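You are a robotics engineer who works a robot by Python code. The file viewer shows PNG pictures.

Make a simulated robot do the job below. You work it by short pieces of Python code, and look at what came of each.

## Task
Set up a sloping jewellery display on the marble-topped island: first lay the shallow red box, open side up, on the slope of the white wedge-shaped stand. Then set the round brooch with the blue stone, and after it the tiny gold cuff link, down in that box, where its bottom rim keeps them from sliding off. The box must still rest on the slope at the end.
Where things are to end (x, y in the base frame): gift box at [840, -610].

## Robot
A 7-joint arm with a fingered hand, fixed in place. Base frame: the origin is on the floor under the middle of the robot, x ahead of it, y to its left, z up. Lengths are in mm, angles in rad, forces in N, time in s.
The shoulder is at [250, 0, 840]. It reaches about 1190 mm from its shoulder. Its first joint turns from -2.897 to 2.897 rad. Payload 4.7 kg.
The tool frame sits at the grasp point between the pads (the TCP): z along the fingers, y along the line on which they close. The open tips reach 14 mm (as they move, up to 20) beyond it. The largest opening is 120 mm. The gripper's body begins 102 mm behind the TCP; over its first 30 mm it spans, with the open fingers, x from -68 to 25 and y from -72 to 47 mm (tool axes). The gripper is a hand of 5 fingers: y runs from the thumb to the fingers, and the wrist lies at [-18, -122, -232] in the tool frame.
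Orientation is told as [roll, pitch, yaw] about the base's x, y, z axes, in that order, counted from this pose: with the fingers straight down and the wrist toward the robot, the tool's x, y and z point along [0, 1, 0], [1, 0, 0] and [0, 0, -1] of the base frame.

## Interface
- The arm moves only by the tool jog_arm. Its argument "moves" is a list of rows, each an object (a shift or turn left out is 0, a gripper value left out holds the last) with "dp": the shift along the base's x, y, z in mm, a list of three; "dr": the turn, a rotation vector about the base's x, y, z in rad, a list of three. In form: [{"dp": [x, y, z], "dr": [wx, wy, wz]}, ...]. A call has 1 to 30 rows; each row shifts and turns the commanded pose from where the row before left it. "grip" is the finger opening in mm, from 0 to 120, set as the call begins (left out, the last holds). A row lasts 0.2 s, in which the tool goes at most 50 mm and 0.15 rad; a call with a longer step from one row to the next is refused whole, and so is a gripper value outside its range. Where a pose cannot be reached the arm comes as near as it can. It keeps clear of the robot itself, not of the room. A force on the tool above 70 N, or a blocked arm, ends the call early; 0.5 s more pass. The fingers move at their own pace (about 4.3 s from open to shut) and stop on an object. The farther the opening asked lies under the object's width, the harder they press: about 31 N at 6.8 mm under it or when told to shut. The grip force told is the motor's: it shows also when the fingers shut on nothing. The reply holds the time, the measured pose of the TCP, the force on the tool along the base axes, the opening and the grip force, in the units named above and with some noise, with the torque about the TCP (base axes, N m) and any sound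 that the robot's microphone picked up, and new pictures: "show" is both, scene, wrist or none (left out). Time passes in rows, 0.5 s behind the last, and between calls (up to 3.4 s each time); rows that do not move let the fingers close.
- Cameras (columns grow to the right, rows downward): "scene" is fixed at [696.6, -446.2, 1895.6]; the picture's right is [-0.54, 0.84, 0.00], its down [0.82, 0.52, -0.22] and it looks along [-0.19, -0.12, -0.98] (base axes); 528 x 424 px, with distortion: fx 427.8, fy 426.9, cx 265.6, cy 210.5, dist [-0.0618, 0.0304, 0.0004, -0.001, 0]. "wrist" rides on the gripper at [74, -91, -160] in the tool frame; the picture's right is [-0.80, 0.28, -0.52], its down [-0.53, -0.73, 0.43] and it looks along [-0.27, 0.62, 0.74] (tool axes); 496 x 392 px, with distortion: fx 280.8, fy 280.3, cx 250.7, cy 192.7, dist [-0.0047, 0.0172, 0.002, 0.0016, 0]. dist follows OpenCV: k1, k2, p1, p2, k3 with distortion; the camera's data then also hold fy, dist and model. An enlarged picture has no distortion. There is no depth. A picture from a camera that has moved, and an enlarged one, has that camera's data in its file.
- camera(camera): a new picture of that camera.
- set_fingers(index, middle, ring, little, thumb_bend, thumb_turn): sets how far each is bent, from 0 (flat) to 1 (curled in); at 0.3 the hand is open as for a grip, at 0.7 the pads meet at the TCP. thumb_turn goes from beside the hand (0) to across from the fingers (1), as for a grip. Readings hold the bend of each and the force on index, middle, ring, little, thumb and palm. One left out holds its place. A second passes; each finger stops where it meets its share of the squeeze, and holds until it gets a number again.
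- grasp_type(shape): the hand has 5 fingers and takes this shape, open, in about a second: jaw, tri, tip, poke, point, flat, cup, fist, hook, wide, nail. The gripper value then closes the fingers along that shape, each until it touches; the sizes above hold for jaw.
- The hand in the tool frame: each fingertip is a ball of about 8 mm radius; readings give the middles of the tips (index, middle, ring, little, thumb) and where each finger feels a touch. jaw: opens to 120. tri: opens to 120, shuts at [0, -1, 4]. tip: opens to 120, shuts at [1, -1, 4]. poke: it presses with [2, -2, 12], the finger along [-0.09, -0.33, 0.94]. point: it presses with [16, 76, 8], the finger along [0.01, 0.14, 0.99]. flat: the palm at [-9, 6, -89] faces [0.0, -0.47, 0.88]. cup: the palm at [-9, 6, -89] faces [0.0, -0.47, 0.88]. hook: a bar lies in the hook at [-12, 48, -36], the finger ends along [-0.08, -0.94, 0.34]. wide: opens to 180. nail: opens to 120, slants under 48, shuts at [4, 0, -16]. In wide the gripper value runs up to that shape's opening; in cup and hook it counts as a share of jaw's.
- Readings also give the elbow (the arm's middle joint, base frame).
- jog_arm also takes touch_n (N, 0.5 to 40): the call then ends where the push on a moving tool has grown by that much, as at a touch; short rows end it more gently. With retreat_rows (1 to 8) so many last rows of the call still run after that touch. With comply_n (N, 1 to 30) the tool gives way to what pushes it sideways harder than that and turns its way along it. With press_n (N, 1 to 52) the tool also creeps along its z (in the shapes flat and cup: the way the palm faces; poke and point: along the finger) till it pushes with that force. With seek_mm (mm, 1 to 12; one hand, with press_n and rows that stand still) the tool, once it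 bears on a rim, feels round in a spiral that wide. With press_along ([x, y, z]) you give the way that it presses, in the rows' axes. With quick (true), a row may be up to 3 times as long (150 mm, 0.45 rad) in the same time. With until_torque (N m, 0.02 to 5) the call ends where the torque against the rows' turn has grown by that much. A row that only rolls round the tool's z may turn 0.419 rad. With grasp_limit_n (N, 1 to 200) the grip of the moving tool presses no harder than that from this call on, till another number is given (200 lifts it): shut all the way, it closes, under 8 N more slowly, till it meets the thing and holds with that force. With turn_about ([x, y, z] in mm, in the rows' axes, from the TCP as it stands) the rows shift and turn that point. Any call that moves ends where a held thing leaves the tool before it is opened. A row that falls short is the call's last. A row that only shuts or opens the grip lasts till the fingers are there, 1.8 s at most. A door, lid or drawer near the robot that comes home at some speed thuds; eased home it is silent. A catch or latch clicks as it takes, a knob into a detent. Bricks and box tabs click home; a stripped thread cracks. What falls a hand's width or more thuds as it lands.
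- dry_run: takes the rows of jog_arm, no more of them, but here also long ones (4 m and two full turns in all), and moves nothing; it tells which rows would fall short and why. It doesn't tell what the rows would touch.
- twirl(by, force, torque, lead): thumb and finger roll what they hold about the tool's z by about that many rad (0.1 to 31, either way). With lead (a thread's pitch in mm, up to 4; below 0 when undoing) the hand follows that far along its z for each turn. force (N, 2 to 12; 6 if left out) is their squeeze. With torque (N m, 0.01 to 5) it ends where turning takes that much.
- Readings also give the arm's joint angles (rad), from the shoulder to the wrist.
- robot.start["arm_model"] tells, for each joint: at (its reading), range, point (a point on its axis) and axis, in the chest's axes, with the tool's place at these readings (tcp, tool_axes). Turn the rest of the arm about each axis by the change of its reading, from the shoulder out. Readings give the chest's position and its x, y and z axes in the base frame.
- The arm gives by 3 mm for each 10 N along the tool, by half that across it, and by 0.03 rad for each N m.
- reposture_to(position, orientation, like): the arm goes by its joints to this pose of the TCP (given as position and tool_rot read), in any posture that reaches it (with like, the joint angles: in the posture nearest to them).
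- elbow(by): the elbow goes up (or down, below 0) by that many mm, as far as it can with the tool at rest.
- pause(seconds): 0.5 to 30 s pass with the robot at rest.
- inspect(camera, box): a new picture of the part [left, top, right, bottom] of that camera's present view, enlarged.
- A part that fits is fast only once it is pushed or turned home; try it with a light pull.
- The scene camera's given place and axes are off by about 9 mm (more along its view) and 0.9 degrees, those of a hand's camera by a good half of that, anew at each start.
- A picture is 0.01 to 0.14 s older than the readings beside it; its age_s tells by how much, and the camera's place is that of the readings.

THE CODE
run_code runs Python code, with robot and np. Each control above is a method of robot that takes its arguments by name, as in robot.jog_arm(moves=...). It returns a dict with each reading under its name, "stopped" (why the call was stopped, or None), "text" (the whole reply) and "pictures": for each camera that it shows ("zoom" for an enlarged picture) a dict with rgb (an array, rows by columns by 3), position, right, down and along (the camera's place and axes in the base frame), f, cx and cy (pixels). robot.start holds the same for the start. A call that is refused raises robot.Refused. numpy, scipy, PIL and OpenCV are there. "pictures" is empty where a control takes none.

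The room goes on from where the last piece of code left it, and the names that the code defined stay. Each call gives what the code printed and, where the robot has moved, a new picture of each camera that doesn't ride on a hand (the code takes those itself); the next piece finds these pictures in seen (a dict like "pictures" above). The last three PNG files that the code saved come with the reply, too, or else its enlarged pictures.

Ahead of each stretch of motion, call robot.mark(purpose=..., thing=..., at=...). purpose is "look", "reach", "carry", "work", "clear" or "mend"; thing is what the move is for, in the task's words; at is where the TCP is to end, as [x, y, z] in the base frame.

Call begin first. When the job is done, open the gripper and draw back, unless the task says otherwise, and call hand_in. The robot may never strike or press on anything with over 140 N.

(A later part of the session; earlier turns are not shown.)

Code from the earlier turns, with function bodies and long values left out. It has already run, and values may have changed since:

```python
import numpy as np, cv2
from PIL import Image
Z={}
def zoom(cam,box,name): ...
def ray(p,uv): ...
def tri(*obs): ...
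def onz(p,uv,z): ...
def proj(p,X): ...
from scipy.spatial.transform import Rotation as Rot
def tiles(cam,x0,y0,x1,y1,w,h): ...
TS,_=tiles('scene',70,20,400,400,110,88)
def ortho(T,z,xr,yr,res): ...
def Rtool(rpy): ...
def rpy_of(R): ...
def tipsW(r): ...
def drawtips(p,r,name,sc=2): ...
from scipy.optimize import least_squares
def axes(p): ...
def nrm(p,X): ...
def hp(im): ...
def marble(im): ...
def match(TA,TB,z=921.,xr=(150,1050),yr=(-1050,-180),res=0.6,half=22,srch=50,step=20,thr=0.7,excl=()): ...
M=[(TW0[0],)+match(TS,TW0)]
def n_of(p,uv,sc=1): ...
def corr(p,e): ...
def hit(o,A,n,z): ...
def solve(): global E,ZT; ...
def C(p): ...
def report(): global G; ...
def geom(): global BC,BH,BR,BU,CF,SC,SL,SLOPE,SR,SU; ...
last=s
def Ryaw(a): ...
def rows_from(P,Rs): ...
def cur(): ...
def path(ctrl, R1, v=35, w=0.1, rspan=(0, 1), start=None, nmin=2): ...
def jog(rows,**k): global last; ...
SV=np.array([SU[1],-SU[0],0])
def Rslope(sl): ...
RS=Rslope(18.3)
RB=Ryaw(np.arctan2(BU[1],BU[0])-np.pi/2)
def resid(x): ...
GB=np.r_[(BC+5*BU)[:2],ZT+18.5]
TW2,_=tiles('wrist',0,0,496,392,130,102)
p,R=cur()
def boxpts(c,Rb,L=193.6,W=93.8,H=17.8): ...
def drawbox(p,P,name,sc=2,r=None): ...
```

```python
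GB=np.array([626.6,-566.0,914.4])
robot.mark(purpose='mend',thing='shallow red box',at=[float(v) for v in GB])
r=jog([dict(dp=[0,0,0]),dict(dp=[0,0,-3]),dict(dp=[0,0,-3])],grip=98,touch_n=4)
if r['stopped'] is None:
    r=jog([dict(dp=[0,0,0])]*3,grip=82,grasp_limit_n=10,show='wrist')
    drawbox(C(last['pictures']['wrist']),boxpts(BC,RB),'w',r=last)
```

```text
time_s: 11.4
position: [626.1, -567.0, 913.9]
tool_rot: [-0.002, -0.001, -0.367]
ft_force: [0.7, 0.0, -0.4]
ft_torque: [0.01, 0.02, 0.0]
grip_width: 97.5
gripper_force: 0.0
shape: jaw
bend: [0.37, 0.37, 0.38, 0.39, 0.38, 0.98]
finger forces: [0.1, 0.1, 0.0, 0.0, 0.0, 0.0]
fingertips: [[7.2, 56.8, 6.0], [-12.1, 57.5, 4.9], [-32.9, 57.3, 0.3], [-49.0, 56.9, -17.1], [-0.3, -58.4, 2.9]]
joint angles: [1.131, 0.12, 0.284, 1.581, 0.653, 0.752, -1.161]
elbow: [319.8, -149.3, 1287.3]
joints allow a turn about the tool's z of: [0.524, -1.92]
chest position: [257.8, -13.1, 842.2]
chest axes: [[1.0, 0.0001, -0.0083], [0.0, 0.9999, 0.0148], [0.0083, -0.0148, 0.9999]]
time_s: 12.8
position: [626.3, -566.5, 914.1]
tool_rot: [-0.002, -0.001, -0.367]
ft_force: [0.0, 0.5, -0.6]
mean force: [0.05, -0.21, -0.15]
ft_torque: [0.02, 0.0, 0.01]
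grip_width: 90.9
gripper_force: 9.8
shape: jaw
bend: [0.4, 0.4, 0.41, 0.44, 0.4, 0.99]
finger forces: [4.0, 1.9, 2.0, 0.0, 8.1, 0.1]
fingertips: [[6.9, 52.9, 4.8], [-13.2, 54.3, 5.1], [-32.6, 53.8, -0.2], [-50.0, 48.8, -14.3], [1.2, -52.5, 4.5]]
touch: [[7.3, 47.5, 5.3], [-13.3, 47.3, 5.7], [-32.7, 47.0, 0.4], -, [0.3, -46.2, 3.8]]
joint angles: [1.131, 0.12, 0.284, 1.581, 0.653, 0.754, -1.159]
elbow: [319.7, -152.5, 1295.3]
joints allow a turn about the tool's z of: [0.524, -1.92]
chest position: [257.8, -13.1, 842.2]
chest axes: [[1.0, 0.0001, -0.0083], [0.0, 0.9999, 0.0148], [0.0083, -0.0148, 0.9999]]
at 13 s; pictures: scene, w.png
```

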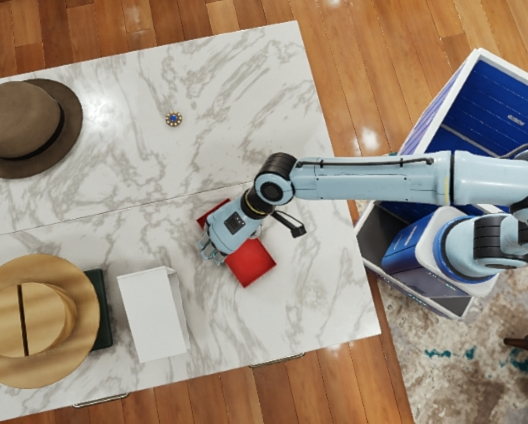

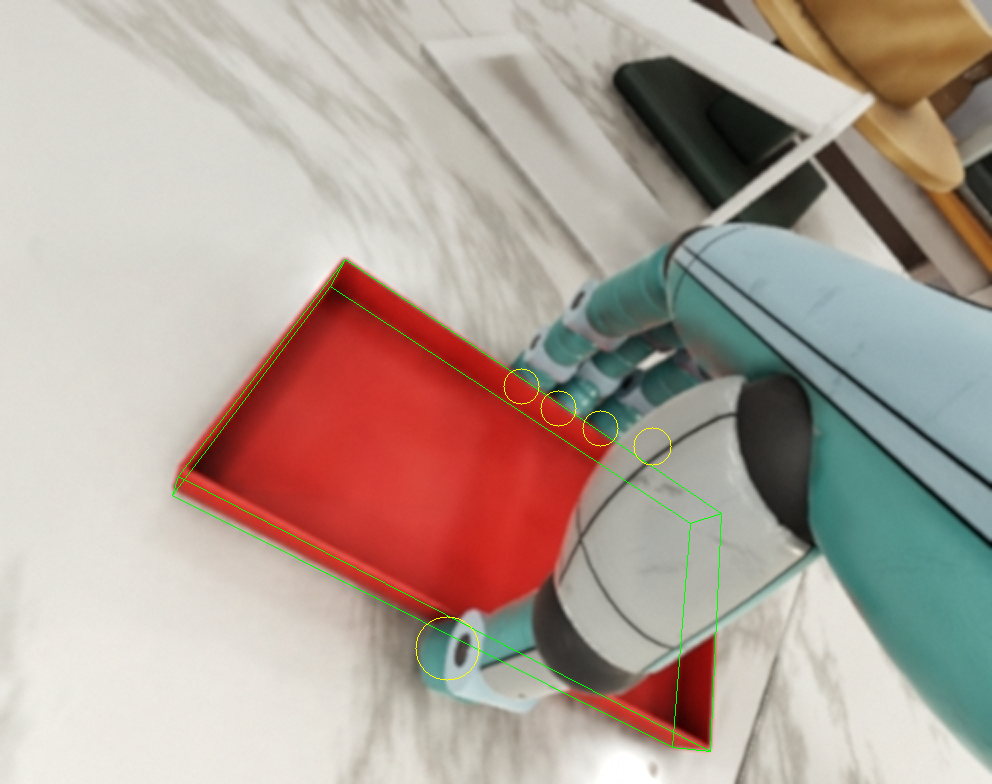

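```python
r4=last
ZP=[(899.3,0.8)]
solve();geom()
def stand():
    global SC,SN,SD,SV,RS,SHI,SLEN
    a=tri((C(Z['st2']),(558/2,590/2)),(C(Z['wstand']),(212/2,132/2)),(C(Z['w1lo']),(297/2,208/2)))[0]
    b=tri((C(Z['st4']),(762-528,245)),(C(Z['wstand']),(522/2,156/2)),(C(Z['w1lo']),(812/2,154/2)))[0]
    c=tri((C(Z['st3']),(209,240)),(C(Z['w1hi']),(756/2,240/2)))[0]
    d=onz(C(Z['st1']),(406/2,290/2),c[2])
    SC=(a+b+c+d)/4;SD=(a+b-c-d)/2;SLEN=np.linalg.norm(SD);SD/=SLEN;SV=np.cross(SD,[0,0,1]);SV/=np.linalg.norm(SV);SN=np.cross(SV,SD)
    RS=np.stack([SD,SV,-SN],1);SHI=(c+d)/2
    print(a,b,c,d,'\ncentre',SC,'len',SLEN,'w',np.linalg.norm(a-b),np.linalg.norm(c-d),'slope',np.degrees(np.arcsin(-SD[2])),'dir',np.degrees(np.arctan2(SD[1],SD[0])))
stand()
p,R=cur();BT=(np.r_[BC[:2],ZT]-p)@R;BT[1]=0.5;print('box bottom centre in tool',BT)
BP=SC+SD*4.0   # box bottom centre on the slope
PL=BP-RS@BT;print('place',PL,'box centre',BP+9*SN)
rows,P,Rs=path([p+[0,0,130],p+[20,-5,190],PL+SN*90+[-60,0,0],PL+SN*22],RS,v=32,w=0.07,rspan=(0.15,0.9))
g=np.array([[a,b,0] for a in np.linspace(-97,97,21) for b in np.linspace(-70,70,15)])+BT
for q,Rq in zip(P,Rs):
    W=q+g@Rq.T;L=(W-SC)@np.stack([SD,SV,SN],1)
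    dd=np.linalg.norm(np.maximum(np.c_[abs(L[:,0])-98,abs(L[:,1])-50,L[:,2]],0),axis=1)
    print(q,round(dd.min(),1),round(W[:,2].min()-ZT,1))
print(robot.dry_run(moves=rows)['text'])
```

```text
cost 201.9210405112351 1349
scene [-9.231  7.018 -3.522 -0.01   0.013 -0.   ] [1.506 1.193 1.918 0.001 0.001 0.002]
wrist [-2.881  1.794 -3.971 -0.006 -0.003 -0.003] [0.673 0.802 0.943 0.002 0.001 0.002]
z 900.0740680377767 0.7082459290160702
[[-0.658  1.435 -0.463 -0.001 -0.    -0.001]
 [-0.169 -0.473 -0.864 -0.001 -0.002  0.   ]
 [-0.326  0.48   0.175 -0.     0.001  0.   ]]
[(array([ 616.986, -465.439,  918.025]), [0.3, 0.3]), (array([ 702.086, -497.951,  917.228]), [0.2, 0.2]), (array([ 547.767, -643.936,  917.524]), [0.3, 0.3])]
box [[ 616.993 -465.172  917.592]
 [ 702.132 -497.694  917.592]
 [ 633.312 -676.459  917.592]
 [ 547.878 -643.67   917.592]] centre [ 625.079 -570.748  917.592] L 191.48282551405194 W 91.13967957425453 91.51028432700458 ang 68.8890378178692 h 17.518373227536813
low [ 878.415 -524.721  965.776] [ 948.139 -593.231  966.416] [0.3, 0.3] [0.4, 0.4] 97.75217271706359 base [ 877.072 -525.555  905.468]
base hi [ 751.662 -651.473  905.468] 177.71569404626123
dir 45.11588621484919 from low edge 45.50325690445756
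high [ 755.7   -647.934 1022.226] [ 825.738 -716.129 1026.986] wall top [ 751.784 -651.865 1027.765]
slope 17.984287837995254 182.83038643851725
slope 19.24932620612001 183.72458543477208
slope centre [ 851.998 -620.504  995.351]
brooch [ 445.798 -872.758  903.074] 41.85300702358951 41.9789109163943
6 [ 444.557 -874.929  906.074] [ 445.823 -872.885  906.074]
9 [ 445.354 -873.642  909.074] [ 446.616 -871.605  909.074]
12 [ 446.151 -872.356  912.074] [ 447.41  -870.325  912.074]
cuff [[ 440.82  -572.287  902.574]
 [ 435.399 -557.651  902.574]
 [ 450.461 -552.297  902.574]
 [ 455.473 -567.133  902.574]] [ 445.538 -562.342  902.574] [15.533 15.607 15.986 15.66 ]
bar (array([ 438.103, -565.407,  915.875]), [0.2, 0.2]) (array([ 453.206, -559.868,  915.286]), [0.4, 0.4]) 20.139708473080482 19.47601912760109
[ 878.362 -524.808  965.942] [ 948.286 -593.259  966.002] [ 826.623 -717.347 1021.901] [ 755.927 -648.049 1021.901] 
centre [ 852.299 -620.866  993.936] len 182.52942090472584 w 97.85154237014682 98.99539544942792 slope 17.843074860858557 dir 45.37676435928981
box bottom centre in tool [-4.376  0.5   14.035]
place [ 860.565 -611.779 1004.73 ] box centre [ 856.911 -616.193 1001.278]
[ 626.3 -566.5  914.1] 60.4 -0.3
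[ 626.313 -566.503  919.373] 61.0 5.0
[ 626.447 -566.534  930.67 ] 62.4 16.3
[ 626.969 -566.642  946.584] 63.9 32.2
[ 628.407 -566.916  966.246] 65.0 51.9
[ 631.74  -567.498  988.815] 65.5 73.2
[ 638.64  -568.618 1013.105] 63.2 95.1
[ 651.449 -570.586 1036.882] 54.9 115.8
[ 671.624 -573.579 1056.459] 42.6 131.9
[ 697.414 -577.357 1068.985] 37.8 140.7
[ 725.513 -581.504 1074.671] 42.9 142.8
[ 753.562 -585.746 1075.087] 47.3 140.0
[ 780.155 -589.933 1071.62 ] 48.7 133.9
[ 804.307 -593.962 1065.29 ] 47.6 125.5
[ 825.198 -597.73  1056.929] 44.4 115.8
[ 842.104 -601.114 1047.392] 39.0 105.6
[ 854.479 -603.948 1037.805] 31.9 96.0
[ 862.157 -606.01  1029.791] 25.5 88.0
[ 865.3   -606.981 1025.672] 22.0 83.9
every row is in reach
fingertips at the last pose, as now bent (base frame): [[906.0, -641.0, 1020.0], [894.0, -655.0, 1026.0], [881.0, -667.0, 1037.0], [869.0, -673.0, 1055.0], [827.0, -570.0, 1022.0]]
at 13 s; pictures: scene
```

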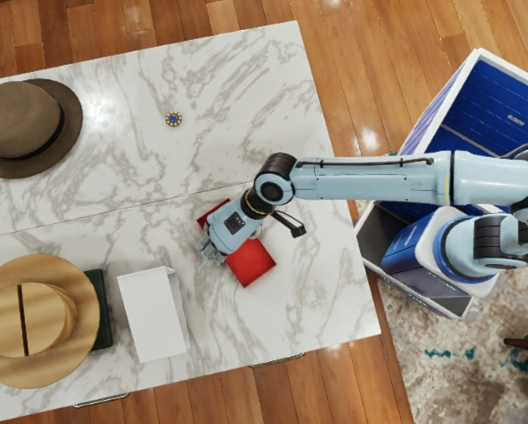

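```python
BP=SC+SD*8.0-SV*2;PL=BP-RS@BT
robot.mark(purpose='carry',thing='shallow red box',at=[float(v) for v in PL])
rows,P,Rs=path([p+[0,0,130],p+[20,-5,190],PL+SN*90+[-50,0,0],PL+SN*20],RS,v=32,w=0.07,rspan=(0.15,0.9))
r=jog(rows,show='wrist');print(P[-1],rpy_of(RS))
p,R=cur()
drawbox(C(last['pictures']['wrist']),boxpts(p+R@(BT-[0,0,17.8]),R),'w',r=last)
Z['hov']=robot.inspect(camera='scene',box=[90,250,220,385])['pictures']['zoom']
drawbox(C(Z['hov']),boxpts(p+R@(BT-[0,0,17.8]),R),'s',r=last)
```

```text
time_s: 17.0
position: [866.9, -604.1, 1023.9]
tool_rot: [-0.306, 0.002, -0.783]
ft_force: [-0.3, -0.1, -0.6]
ft_torque: [0.0, -0.02, -0.02]
grip_width: 90.8
gripper_force: 10.3
shape: jaw
bend: [0.4, 0.4, 0.4, 0.44, 0.4, 0.99]
finger forces: [4.2, 2.2, 1.8, 0.0, 8.4, 0.0]
fingertips: [[6.9, 52.9, 4.8], [-13.2, 54.3, 5.1], [-32.6, 53.8, -0.2], [-51.3, 49.5, -14.1], [1.2, -52.5, 4.5]]
touch: [[7.2, 47.2, 4.6], [-13.4, 47.0, 4.8], [-33.1, 46.3, -0.6], -, [0.3, -45.9, 3.9]]
joint angles: [0.693, 0.506, 0.086, 1.016, -0.387, 0.906, 0.129]
elbow: [470.8, -184.4, 1231.5]
joints allow a turn about the tool's z of: [1.396, -1.047]
chest position: [257.9, -13.1, 842.2]
chest axes: [[1.0, 0.0002, -0.0084], [0.0, 0.9999, 0.0149], [0.0084, -0.0148, 0.9999]]
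[ 866.12  -603.303 1022.542] [-0.311  0.    -0.779]
at 17 s; pictures: scene, w.png, s.png
```

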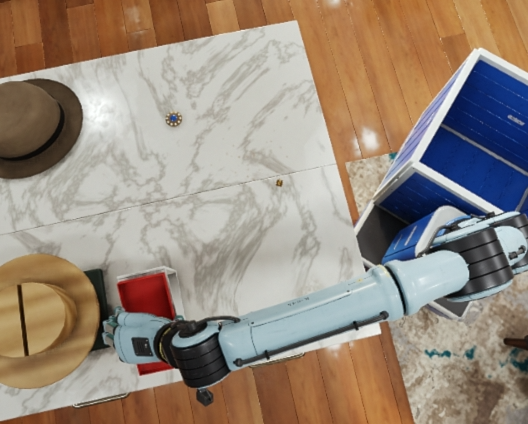

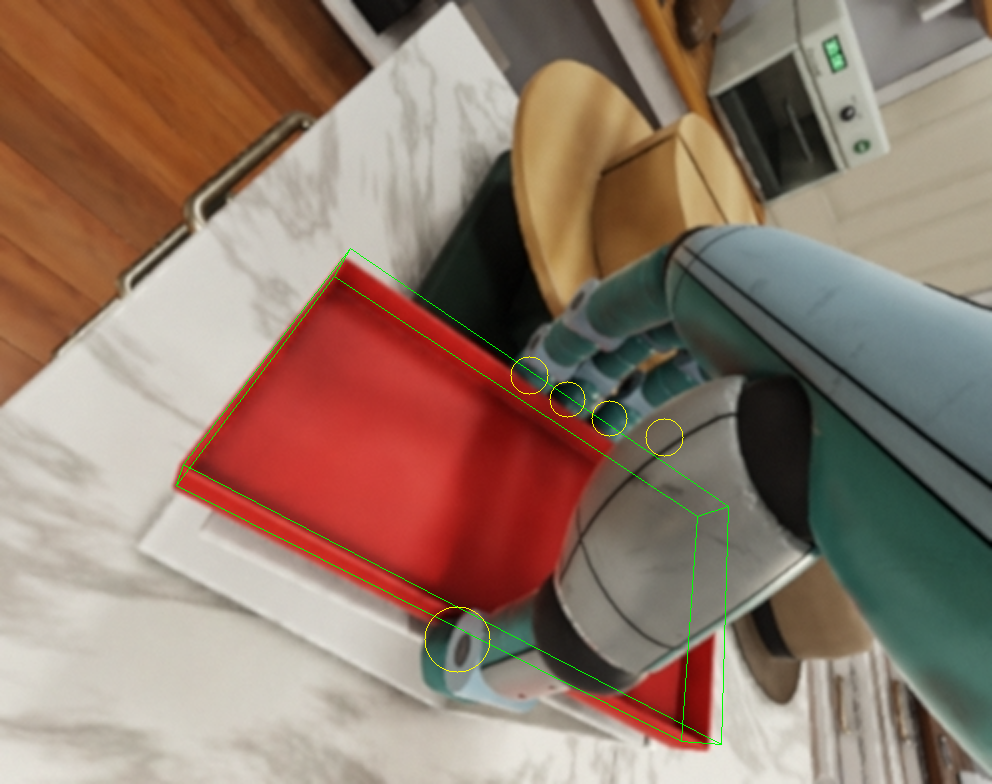

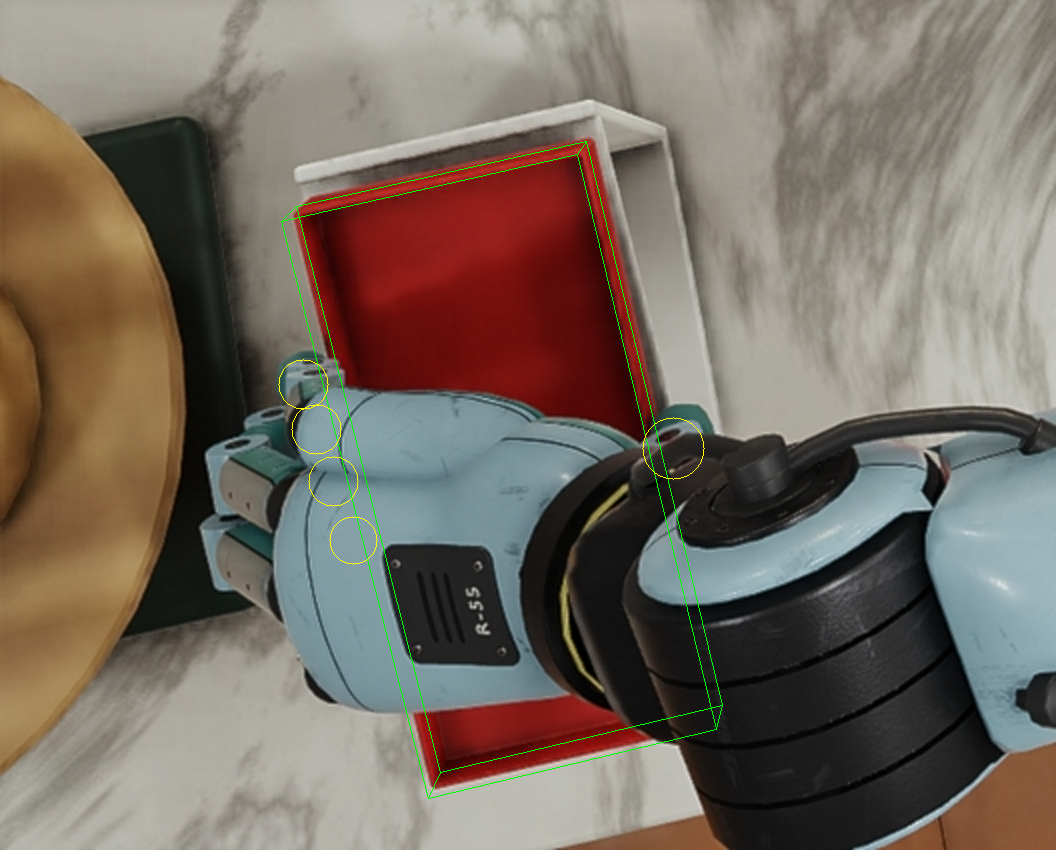

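```python
r5=last
TW3,_=tiles('wrist',0,0,300,392,110,86)
print((TW3[0]['position']-p)@R)
TS+=tiles('scene',30,300,250,424,110,88)[0][:0]
M.append((TW3[0],)+match(TS,TW3,z=ZT,xr=(600,1150),yr=(-850,-350),res=0.5,srch=70,half=18,step=14))
PN=1.5
solve();stand()
for n,b in dict(h1=[108,268,178,298],h2=[130,355,180,385]).items(): Z[n]=robot.inspect(camera='scene',box=b)['pictures']['zoom']
for n,b in dict(h3=[150,112,200,152],h4=[328,350,378,390],h5=[60,218,130,288]).items(): Z[n]=robot.inspect(camera='wrist',box=b)['pictures']['zoom']
Image.fromarray(np.hstack([Z['h1']['rgb'],Z['h2']['rgb']])).save('a.png')
Image.fromarray(np.hstack([Z['h3']['rgb'],Z['h4']['rgb'],Z['h5']['rgb']])).save('b.png')
```

```text
[  73.616  -92.041 -158.768]
matches 180 97 mean shift [-16.713  -7.126   0.   ]
cost 256.25429234956584 1549
scene [-8.1    6.301 -3.096 -0.011  0.012 -0.002] [1.428 1.175 2.002 0.001 0.001 0.002]
wrist [-2.625  1.749 -3.485 -0.006 -0.003 -0.004] [0.693 0.83  1.046 0.002 0.001 0.002]
z 899.8848187857471 0.7140266509362548
[[-0.869  2.085 -0.709 -0.001 -0.    -0.001]
 [-0.617 -0.112 -1.356 -0.    -0.002  0.   ]
 [-0.795  0.835 -0.316  0.     0.     0.   ]
 [ 0.354 -0.231  0.088 -0.001  0.001 -0.   ]]
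[ 878.131 -524.289  965.774] [ 948.179 -592.658  965.817] [ 826.6   -716.877 1021.737] [ 755.78  -647.673 1021.737] 
centre [ 852.173 -620.374  993.766] len 182.56991103472743 w 97.88303233445784 99.01925200703137 slope 17.843000125398742 dir 45.42801809492808
at 17 s; pictures: a.png, b.png
```

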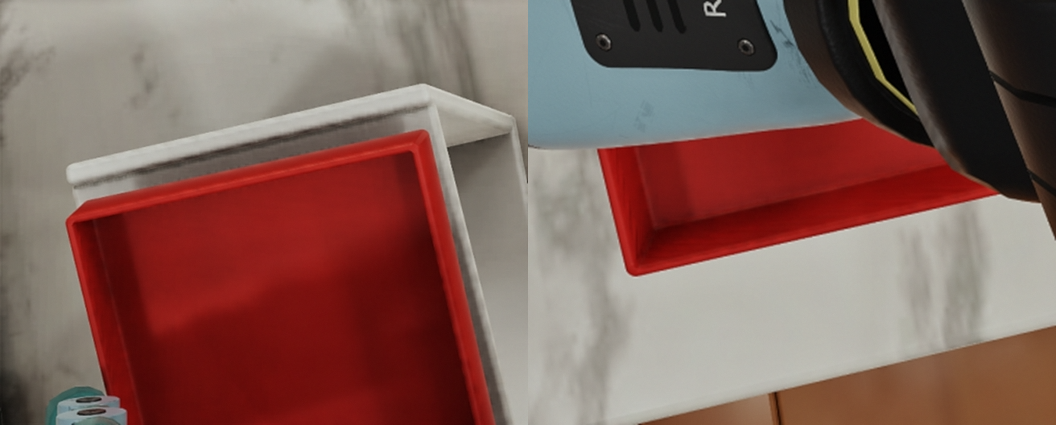

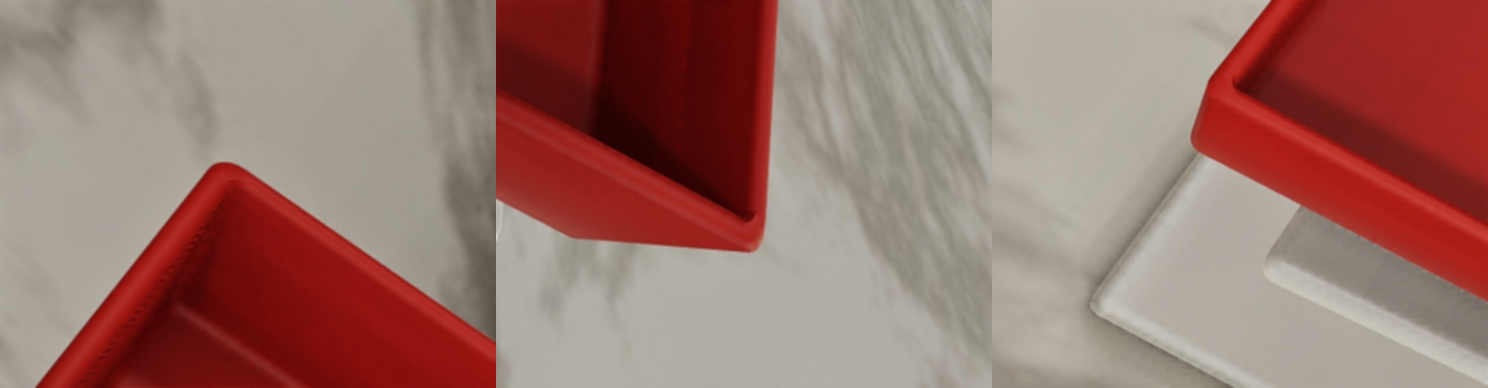

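```python
SF=np.stack([SD,-SV,SN],1)  # slope frame: x downhill, y toward thumb side, z normal
def fitbox(obs,c0):
    def f(x):
        Rb=SF@Rot.from_rotvec(x[3:]).as_matrix();out=[]
        for pic,uv,(a,b) in obs:
            X=SC+SF@x[:3]+Rb@[a*191.5/2,b*91.3/2,17.6];o,d=ray(C(pic),uv);out.append(np.cross(X-o,d))
        return np.concatenate(out)
    q=least_squares(f,np.r_[c0,0,0,0]);print('box bottom centre in slope frame',q.x[:3],'rot deg',np.degrees(q.x[3:]),'res',np.linalg.norm(q.fun.reshape(-1,3),axis=1))
    return q.x
xb=fitbox([(Z['h1'],(71,221),(-1,-1)),(Z['h1'],(417,146),(-1,1)),(Z['h2'],(634-528,270),(1,-1)),(Z['h3'],(226,170),(1,-1)),(Z['h4'],(757-496,237),(-1,1)),(Z['h5'],(1224-992,89),(1,1))],[8,2,20])
print(proj(C(Z['h5']),np.array([[878.131,-524.289,965.774],[877,-525.2,905.4]]))+[992,0])
```

```text
box bottom centre in slope frame [ 7.028  3.456 18.836] rot deg [ 1.803 -1.425 -0.632] res [0.391 0.545 0.196 0.162 0.329 0.454]
[[1275.232  264.099]
 [1102.45   303.625]]
at 17 s; pictures: none, as the robot has not moved
```

```python
p,R=cur()
rv=-SF@xb[3:]*0.85;cb=SC+SF@xb[:3]
shift=SF@np.array([8-xb[0],2.3-xb[1],0])+(Rot.from_rotvec(rv).apply(p-cb)-(p-cb))
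robot.mark(purpose='carry',thing='shallow red box',at=[float(v) for v in p+shift-SN*xb[2]])
st=[3,4.5,4.5,3,2,1.3,1,1,1,1];fr=[.25,.3,.3,.15]+[0]*6
rows=[dict(dp=[float(v) for v in -SN*a+shift*b],dr=[float(v) for v in rv*b]) for a,b in zip(st,fr)]
r=jog(rows,touch_n=2,show='wrist')
print((cur()[0]-p)@SF)
Image.fromarray(r['pictures']['wrist']['rgb']).resize((992,784),Image.LANCZOS).save('w.png')
for n,b in dict(h1=[108,262,178,292],h2=[130,352,180,382]).items(): Z[n]=robot.inspect(camera='scene',box=b)['pictures']['zoom']
for n,b in dict(h3=[150,112,200,152],h4=[318,340,388,390],h5=[60,218,130,288]).items(): Z[n]=robot.inspect(camera='wrist',box=b)['pictures']['zoom']
Image.fromarray(np.hstack([Z['h1']['rgb'],Z['h2']['rgb']])).save('a.png')
Image.fromarray(np.hstack([Z['h3']['rgb'],Z['h4']['rgb'],Z['h5']['rgb']])).save('b.png')
```

```text
time_s: 19.3
position: [862.3, -606.8, 1006.8]
tool_rot: [-0.324, -0.019, -0.77]
ft_force: [0.6, 0.2, 0.9]
ft_torque: [0.08, 0.05, 0.0]
grip_width: 89.6
gripper_force: 9.2
shape: jaw
bend: [0.4, 0.4, 0.4, 0.44, 0.41, 0.99]
finger forces: [4.5, 2.6, 1.8, 0.0, 8.6, 0.1]
fingertips: [[6.9, 52.9, 4.8], [-13.2, 54.3, 5.1], [-34.0, 53.2, -0.1], [-51.3, 49.5, -14.1], [-0.4, -52.8, 4.7]]
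touch: [[7.3, 46.8, 4.9], [-13.3, 46.9, 5.0], [-33.1, 46.7, 0.7], -, [-0.8, -45.9, 3.8]]
joint angles: [0.696, 0.478, 0.117, 1.066, -0.422, 0.834, 0.148]
elbow: [468.5, -182.9, 1235.6]
joints allow a turn about the tool's z of: [1.571, -1.047]
chest position: [257.8, -13.1, 842.2]
chest axes: [[1.0, 0.0002, -0.0084], [-0.0001, 0.9999, 0.0148], [0.0084, -0.0148, 0.9999]]
stopped in row 9: the force on the tool changed by as much as was asked; the commanded pose now lies on the row's line, as far along as the tool got
[  0.336   1.382 -17.856]
at 19 s; pictures: scene, w.png, a.png, b.png
```

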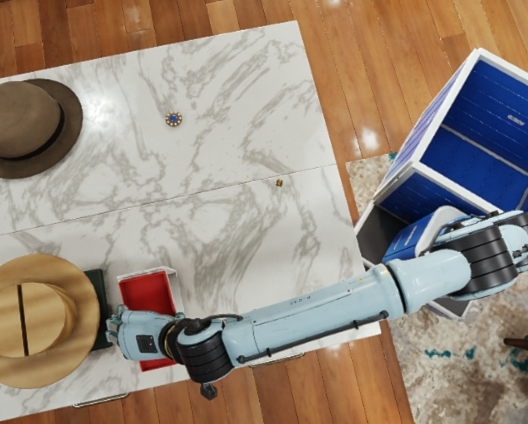

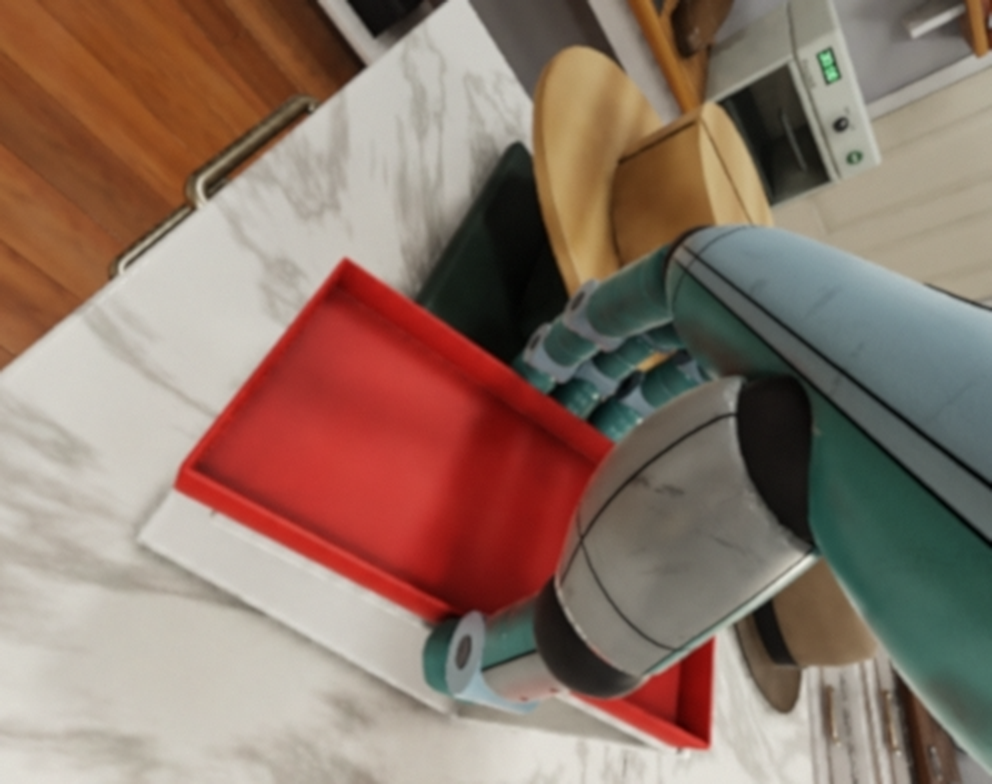

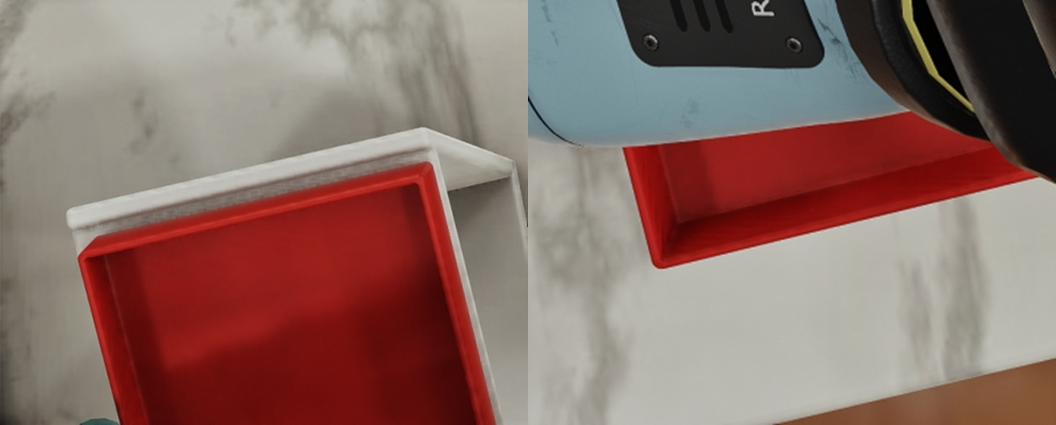

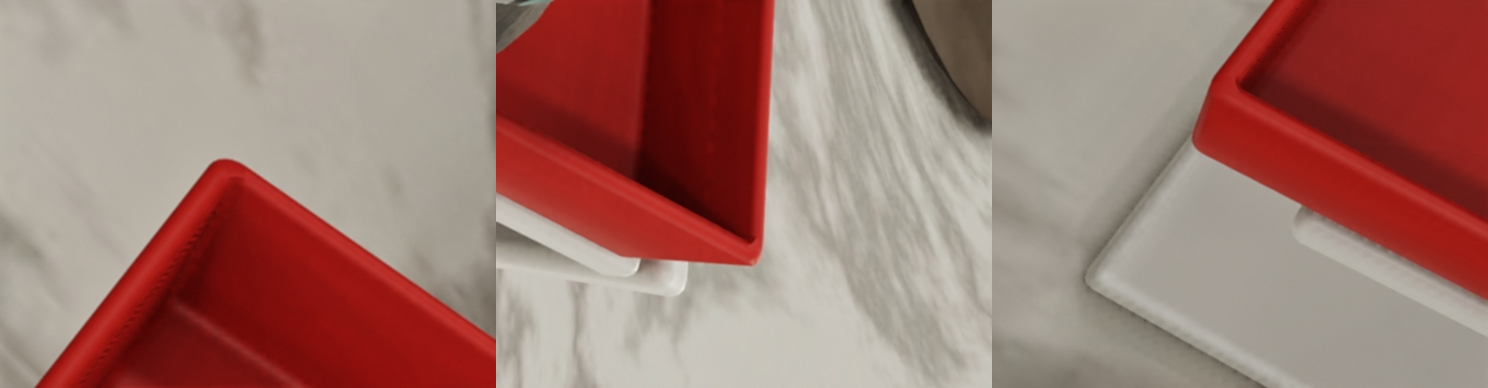

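```python
p,R=cur()
robot.mark(purpose='clear',thing='shallow red box',at=[float(v) for v in p])
r=jog([dict(dp=[0,0,0])],grip=104,show='wrist')
for n,b in dict(h1=[108,262,178,292],h2=[130,352,180,382]).items(): Z[n]=robot.inspect(camera='scene',box=b)['pictures']['zoom']
for n,b in dict(h3=[150,112,200,152],h4=[318,340,388,390],h5=[60,218,130,288]).items(): Z[n]=robot.inspect(camera='wrist',box=b)['pictures']['zoom']
Image.fromarray(np.hstack([Z['h1']['rgb'],Z['h2']['rgb']])).save('a.png')
Image.fromarray(np.hstack([Z['h3']['rgb'],Z['h4']['rgb'],Z['h5']['rgb']])).save('b.png')
```

```text
time_s: 20.6
position: [862.6, -606.7, 1006.3]
tool_rot: [-0.326, -0.02, -0.767]
ft_force: [-0.1, 0.3, -0.6]
mean force: [0.31, -0.05, 0.41]
ft_torque: [0.02, -0.02, 0.01]
grip_width: 105.3
gripper_force: 0.0
shape: jaw
bend: [0.35, 0.35, 0.35, 0.37, 0.35, 0.98]
finger forces: [0.0, 0.0, 0.1, 0.0, 0.1, 0.1]
fingertips: [[7.9, 60.1, 4.8], [-12.4, 60.0, 5.1], [-33.0, 61.2, -0.2], [-49.8, 60.3, -17.8], [0.1, -61.8, 3.5]]
joint angles: [0.695, 0.476, 0.119, 1.07, -0.424, 0.831, 0.15]
elbow: [468.5, -182.9, 1235.6]
joints allow a turn about the tool's z of: [1.571, -1.047]
chest position: [257.8, -13.1, 842.2]
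chest axes: [[1.0, 0.0001, -0.0084], [0.0, 0.9999, 0.0148], [0.0084, -0.0148, 0.9999]]
at 21 s; pictures: scene, a.png, b.png
```

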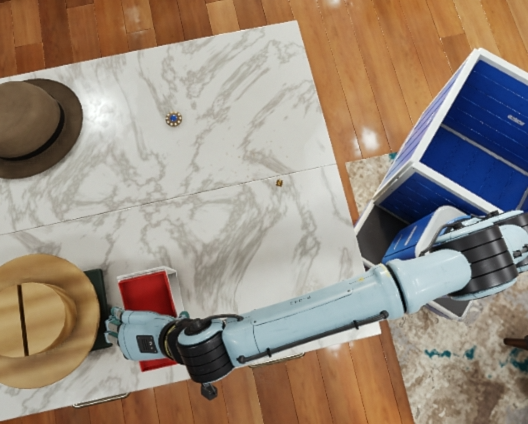

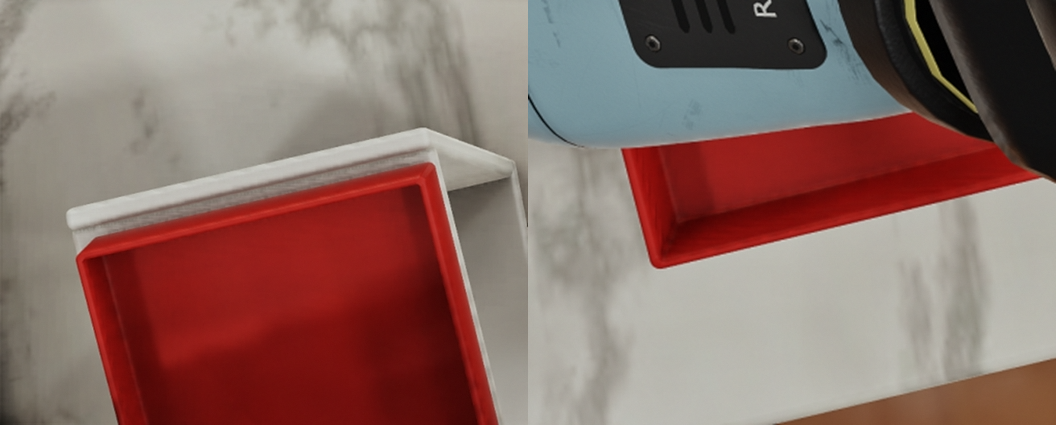

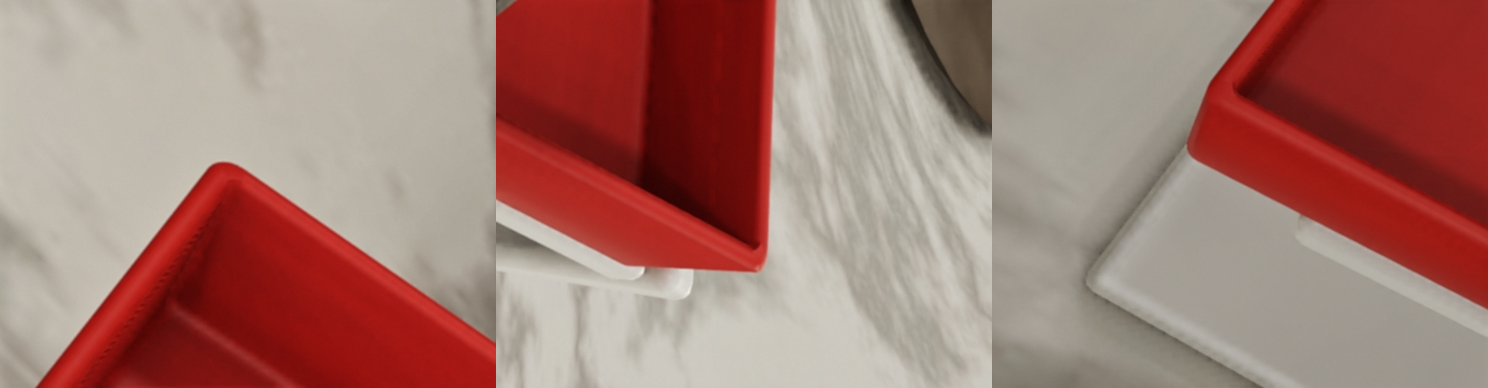

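```python
geom();stand();SF=np.stack([SD,-SV,SN],1)
p,R=cur()
RBr=Ryaw(-0.95)
MID=np.array([770,-640,1110.]);RM=Rot.from_rotvec(0.4*Rot.from_matrix(RBr@R.T).as_rotvec()).as_matrix()@R
rowsA,P,Rs=path([p+SN*60,p+SN*105,MID],RM,v=35,rspan=(0.25,1))
print((P-p)@SF)
HB=np.r_[BR[:2],ZT+35]
rowsB,P2,Rs2=path([[600,-750,1110],HB+[0,0,110],HB],RBr,v=42,start=(MID,RM))
print(P2)
print(robot.dry_run(moves=rowsA+rowsB)['text'])
```

```text
[(array([ 616.726, -465.26 ,  917.86 ]), [0.3, 0.3]), (array([ 701.853, -497.657,  917.063]), [0.2, 0.2]), (array([ 547.759, -643.794,  917.364]), [0.2, 0.2])]
box [[ 616.732 -464.995  917.429]
 [ 701.897 -497.406  917.429]
 [ 633.314 -676.237  917.429]
 [ 547.863 -643.543  917.429]] centre [ 624.952 -570.545  917.429] L 191.4502256238122 W 91.12393994129982 91.49207110949624 ang 68.9627035443353 h 17.544108353555544
low [ 878.187 -524.199  965.601] [ 948.036 -592.629  966.223] [0.3, 0.3] [0.3, 0.3] 97.78511210010103 base [ 876.907 -525.049  905.273]
base hi [ 751.637 -651.135  905.273] 177.73692428573906
dir 45.18606145452268 from low edge 45.5878314407788
high [ 755.567 -647.618 1021.796] [ 825.712 -715.75  1026.621] wall top [ 751.651 -651.559 1027.311]
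slope 17.900798476504008 182.8275512455345
slope 19.187706132792677 183.76549965851362
slope centre [ 851.876 -620.049  995.06 ]
brooch [ 446.118 -872.709  902.885] 41.85013522530311 41.95618520249789
6 [ 444.877 -874.88   905.885] [ 446.14  -872.836  905.885]
9 [ 445.669 -873.592  908.885] [ 446.928 -871.554  908.885]
12 [ 446.461 -872.304  911.885] [ 447.717 -870.273  911.885]
cuff [[ 440.777 -572.304  902.385]
 [ 435.341 -557.679  902.385]
 [ 450.388 -552.308  902.385]
 [ 455.416 -567.135  902.385]] [ 445.481 -562.357  902.385] [15.524 15.602 15.977 15.655]
bar (array([ 438.041, -565.425,  915.685]), [0.2, 0.2]) (array([ 453.131, -559.868,  915.1  ]), [0.4, 0.4]) 20.21417896204991 19.548492768860346
[ 878.131 -524.289  965.774] [ 948.179 -592.658  965.817] [ 826.6   -716.877 1021.737] [ 755.78  -647.673 1021.737] 
centre [ 852.173 -620.374  993.766] len 182.56991103472743 w 97.88303233445784 99.01925200703137 slope 17.843000125398742 dir 45.42801809492808
[[   0.       0.       0.   ]
 [  -0.024    0.009   10.447]
 [  -0.799    0.293   32.161]
 [  -7.093    2.6     60.02 ]
 [ -29.881   10.952   79.944]
 [ -59.995   21.989   82.672]
 [ -86.802   31.814   78.866]
 [-106.723   39.116   74.159]
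 [-116.217   42.595   71.531]]
[[ 770.    -640.    1110.   ]
 [ 763.136 -644.454 1109.964]
 [ 748.5   -654.033 1109.651]
 [ 728.046 -667.599 1108.663]
 [ 703.032 -684.462 1106.559]
 [ 674.559 -704.    1102.899]
 [ 643.688 -725.576 1097.277]
 [ 611.483 -748.497 1089.331]
 [ 579.038 -772.    1078.749]
 [ 547.492 -795.238 1065.27 ]
 [ 518.073 -817.256 1048.707]
 [ 492.139 -836.952 1029.021]
 [ 471.198 -853.072 1006.567]
 [ 456.67  -864.39   982.668]
 [ 448.957 -870.458  960.217]
 [ 446.404 -872.481  943.056]
 [ 446.118 -872.709  934.885]]
every row is in reach
fingertips at the last pose, as now bent (base frame): [[488.0, -917.0, 929.0], [471.0, -929.0, 929.0], [455.0, -942.0, 934.0], [440.0, -950.0, 952.0], [411.0, -823.0, 929.0]]
at 21 s; pictures: scene
```

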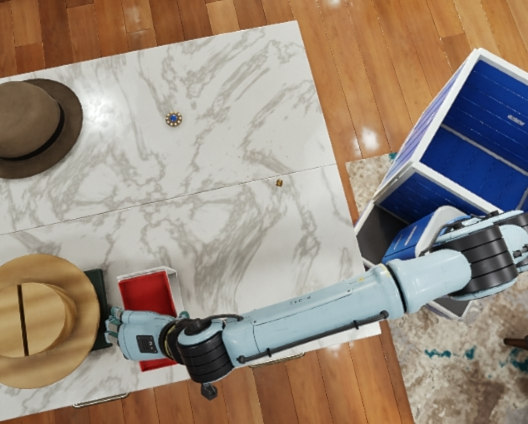

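```python
robot.mark(purpose='clear',thing='shallow red box',at=[float(v) for v in MID])
r=jog(rowsA)
robot.mark(purpose='reach',thing='round brooch with the blue stone',at=[float(BR[0]),float(BR[1]),900.0])
last=robot.grasp_type(shape='nail');print(last['text'])
rowsB,P2,Rs2=path([[600,-750,1110],HB+[0,0,110],HB],RBr,v=42)
r=jog(rowsB,grip=51,show='wrist')
drawtips(C(r['pictures']['wrist']),r,'w')
```

```text
time_s: 22.7
position: [771.9, -639.3, 1109.0]
tool_rot: [-0.195, -0.022, -0.84]
ft_force: [-0.6, -0.8, -0.6]
ft_torque: [-0.03, 0.01, -0.02]
grip_width: 105.0
gripper_force: 0.1
shape: jaw
bend: [0.35, 0.35, 0.35, 0.36, 0.35, 0.98]
finger forces: [0.1, 0.0, 0.0, 0.0, 0.0, 0.0]
fingertips: [[7.9, 60.1, 4.8], [-12.4, 60.0, 5.1], [-33.0, 61.2, -0.2], [-50.0, 60.4, -18.9], [0.1, -61.8, 3.5]]
joint angles: [0.85, 0.428, 0.038, 1.004, -0.183, 0.984, -0.026]
elbow: [415.2, -187.7, 1264.3]
joints allow a turn about the tool's z of: [1.396, -0.873]
chest position: [257.9, -13.1, 842.2]
chest axes: [[1.0, 0.0003, -0.0084], [-0.0001, 0.9999, 0.0148], [0.0084, -0.0148, 0.9999]]
time_s: 23.6
position: [770.4, -640.4, 1108.6]
tool_rot: [-0.196, -0.021, -0.842]
ft_force: [-0.6, -0.6, 0.5]
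ft_torque: [0.01, 0.02, -0.04]
grip_width: 117.9
gripper_force: 0.1
shape: nail
bend: [0.31, 0.92, 0.93, 0.92, 0.31, 0.97]
finger forces: [0.1, 0.1, 0.1, 0.1, 0.1, 0.0]
fingertips: [[-0.4, 66.2, 4.2], [-10.9, -3.9, -53.7], [-29.5, -8.8, -62.8], [-43.7, -9.6, -67.6], [-1.1, -70.3, 1.8]]
joint angles: [0.852, 0.428, 0.04, 1.004, -0.185, 0.984, -0.026]
elbow: [415.2, -187.7, 1264.3]
chest position: [257.8, -13.2, 842.2]
chest axes: [[1.0, 0.0001, -0.0084], [0.0001, 0.9999, 0.0148], [0.0084, -0.0148, 0.9999]]
time_s: 27.5
position: [445.0, -873.5, 938.2]
tool_rot: [-0.003, -0.003, -0.948]
ft_force: [1.0, -0.1, -0.5]
ft_torque: [-0.01, 0.02, 0.01]
grip_width: 51.2
gripper_force: 0.0
shape: nail
bend: [0.61, 0.93, 0.95, 0.96, 0.42, 1.0]
finger forces: [0.0, 0.0, 0.0, 0.0, 0.0, 0.0]
fingertips: [[1.3, 34.5, -12.4], [-10.6, -4.6, -55.7], [-30.0, -8.6, -65.9], [-43.4, -10.1, -74.3], [1.5, -35.4, -13.8]]
joint angles: [1.442, 0.614, 0.136, 0.942, 0.384, 0.878, -0.654]
elbow: [293.3, -337.6, 1188.0]
joints allow a turn about the tool's z of: [1.745, -0.698]
chest position: [257.8, -13.2, 842.2]
chest axes: [[1.0, 0.0001, -0.0084], [0.0001, 0.9999, 0.0149], [0.0084, -0.0149, 0.9999]]
w [552.193 401.465]
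w [646.577 468.429]
w [725.461 505.054]
w [787.728 526.388]
w [499.943 579.292]
at 28 s; pictures: scene, w.png
```

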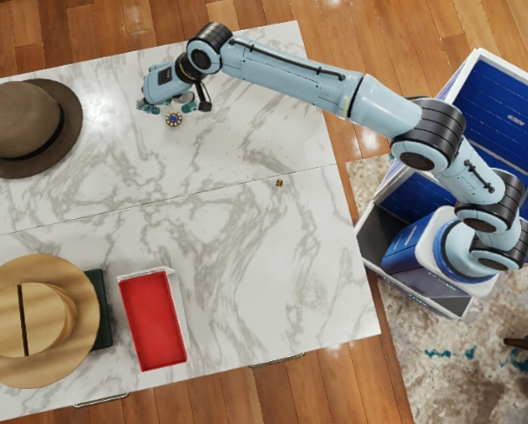

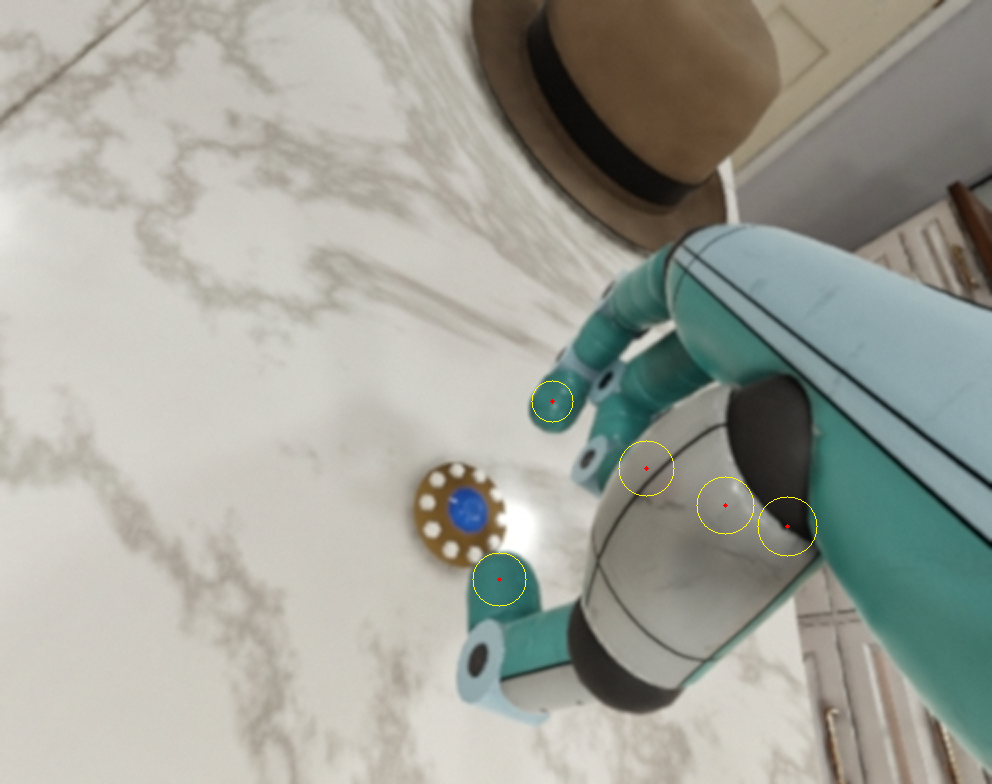

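```python
r6=last
TW4,_=tiles('wrist',0,0,390,392,130,102)
M.append((TW4[0],)+match(TS,TW4,z=ZT,xr=(200,800),yr=(-1100,-600),res=0.5,srch=60))
solve();geom();stand();SF=np.stack([SD,-SV,SN],1)
Z['b1']=robot.inspect(camera='scene',box=[130,75,205,135])['pictures']['zoom'];drawtips(C(Z['b1']),last,'b1')
Z['b2']=robot.inspect(camera='wrist',box=[150,130,380,370])['pictures']['zoom'];drawtips(C(Z['b2']),last,'b2')
Z['b3']=robot.inspect(camera='wrist',box=[190,222,275,290])['pictures']['zoom'];drawtips(C(Z['b3']),last,'b3')
Z['boxon']=robot.inspect(camera='scene',box=[100,262,205,378])['pictures']['zoom']
```

```text
matches 361 340 mean shift [-15.45   -8.478   0.   ]
cost 274.86587951589246 2235
scene [-8.023  6.275 -3.254 -0.011  0.012 -0.002] [1.313 1.096 1.896 0.001 0.001 0.002]
wrist [-2.627  1.735 -3.619 -0.006 -0.003 -0.004] [0.665 0.787 0.958 0.001 0.001 0.002]
z 899.8570956564134 0.7047248124924007
[[-0.83   2.153 -0.682 -0.001 -0.    -0.001]
 [-0.585 -0.09  -1.24  -0.    -0.002  0.   ]
 [-0.77   0.862 -0.188  0.     0.     0.   ]
 [ 0.361 -0.264  0.197 -0.001  0.001 -0.   ]
 [-0.177 -0.044 -0.436 -0.    -0.     0.001]]
[(array([ 616.72 , -465.275,  917.838]), [0.3, 0.3]), (array([ 701.865, -497.671,  917.04 ]), [0.2, 0.2]), (array([ 547.756, -643.85 ,  917.342]), [0.2, 0.2])]
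box [[ 616.727 -465.009  917.407]
 [ 701.91  -497.419  917.407]
 [ 633.331 -676.292  917.407]
 [ 547.86  -643.599  917.407]] centre [ 624.957 -570.58   917.407] L 191.48838513620896 W 91.1407068899857 91.50986363666298 ang 68.96811839587072 h 17.549443655750338
low [ 878.235 -524.2    965.585] [ 948.108 -592.639  966.206] [0.3, 0.3] [0.3, 0.3] 97.80794262862798 base [ 876.959 -525.054  905.243]
base hi [ 751.676 -651.176  905.243] 177.77168422256966
dir 45.19135401583091 from low edge 45.59379647282403
high [ 755.602 -647.655 1021.765] [ 825.77  -715.796 1026.598] wall top [ 751.686 -651.598 1027.278]
slope 17.892570679969797 182.85528283034145
slope 19.182857960807162 183.79715561711737
slope centre [ 851.929 -620.073  995.039]
brooch [ 446.114 -872.827  902.857] 41.85965350054784 41.965077584207094
6 [ 444.873 -874.998  905.857] [ 446.136 -872.953  905.857]
9 [ 445.665 -873.71   908.857] [ 446.924 -871.671  908.857]
12 [ 446.457 -872.422  911.857] [ 447.712 -870.39   911.857]
cuff [[ 440.75  -572.356  902.357]
 [ 435.312 -557.729  902.357]
 [ 450.361 -552.356  902.357]
 [ 455.39  -567.184  902.357]] [ 445.453 -562.406  902.357] [15.527 15.605 15.98  15.658]
bar (array([ 438.012, -565.475,  915.66 ]), [0.2, 0.2]) (array([ 453.104, -559.917,  915.076]), [0.4, 0.4]) 20.219564471594996 19.55399205415792
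[ 878.179 -524.291  965.76 ] [ 948.251 -592.668  965.8  ] [ 826.656 -716.918 1021.735] [ 755.814 -647.703 1021.735] 
centre [ 852.225 -620.395  993.757] len 182.6043149914716 w 97.90563077237458 99.04211070548722 slope 17.84392413584032 dir 45.43142265715847
b1 [364.847 514.216]
b1 [540.202 322.17 ]
b1 [550.605 182.975]
b1 [548.378  81.976]
b1 [772.041 493.137]
b2 [533.272 229.452]
b2 [685.278 337.24 ]
b2 [811.869 395.875]
b2 [911.419 429.753]
b2 [449.256 516.101]
b3 [ 994.496 -244.69 ]
b3 [1530.018  135.049]
b3 [1976.    341.62]
b3 [2326.713  460.974]
b3 [698.51  765.179]
at 28 s; pictures: b1.png, b2.png, b3.png
```

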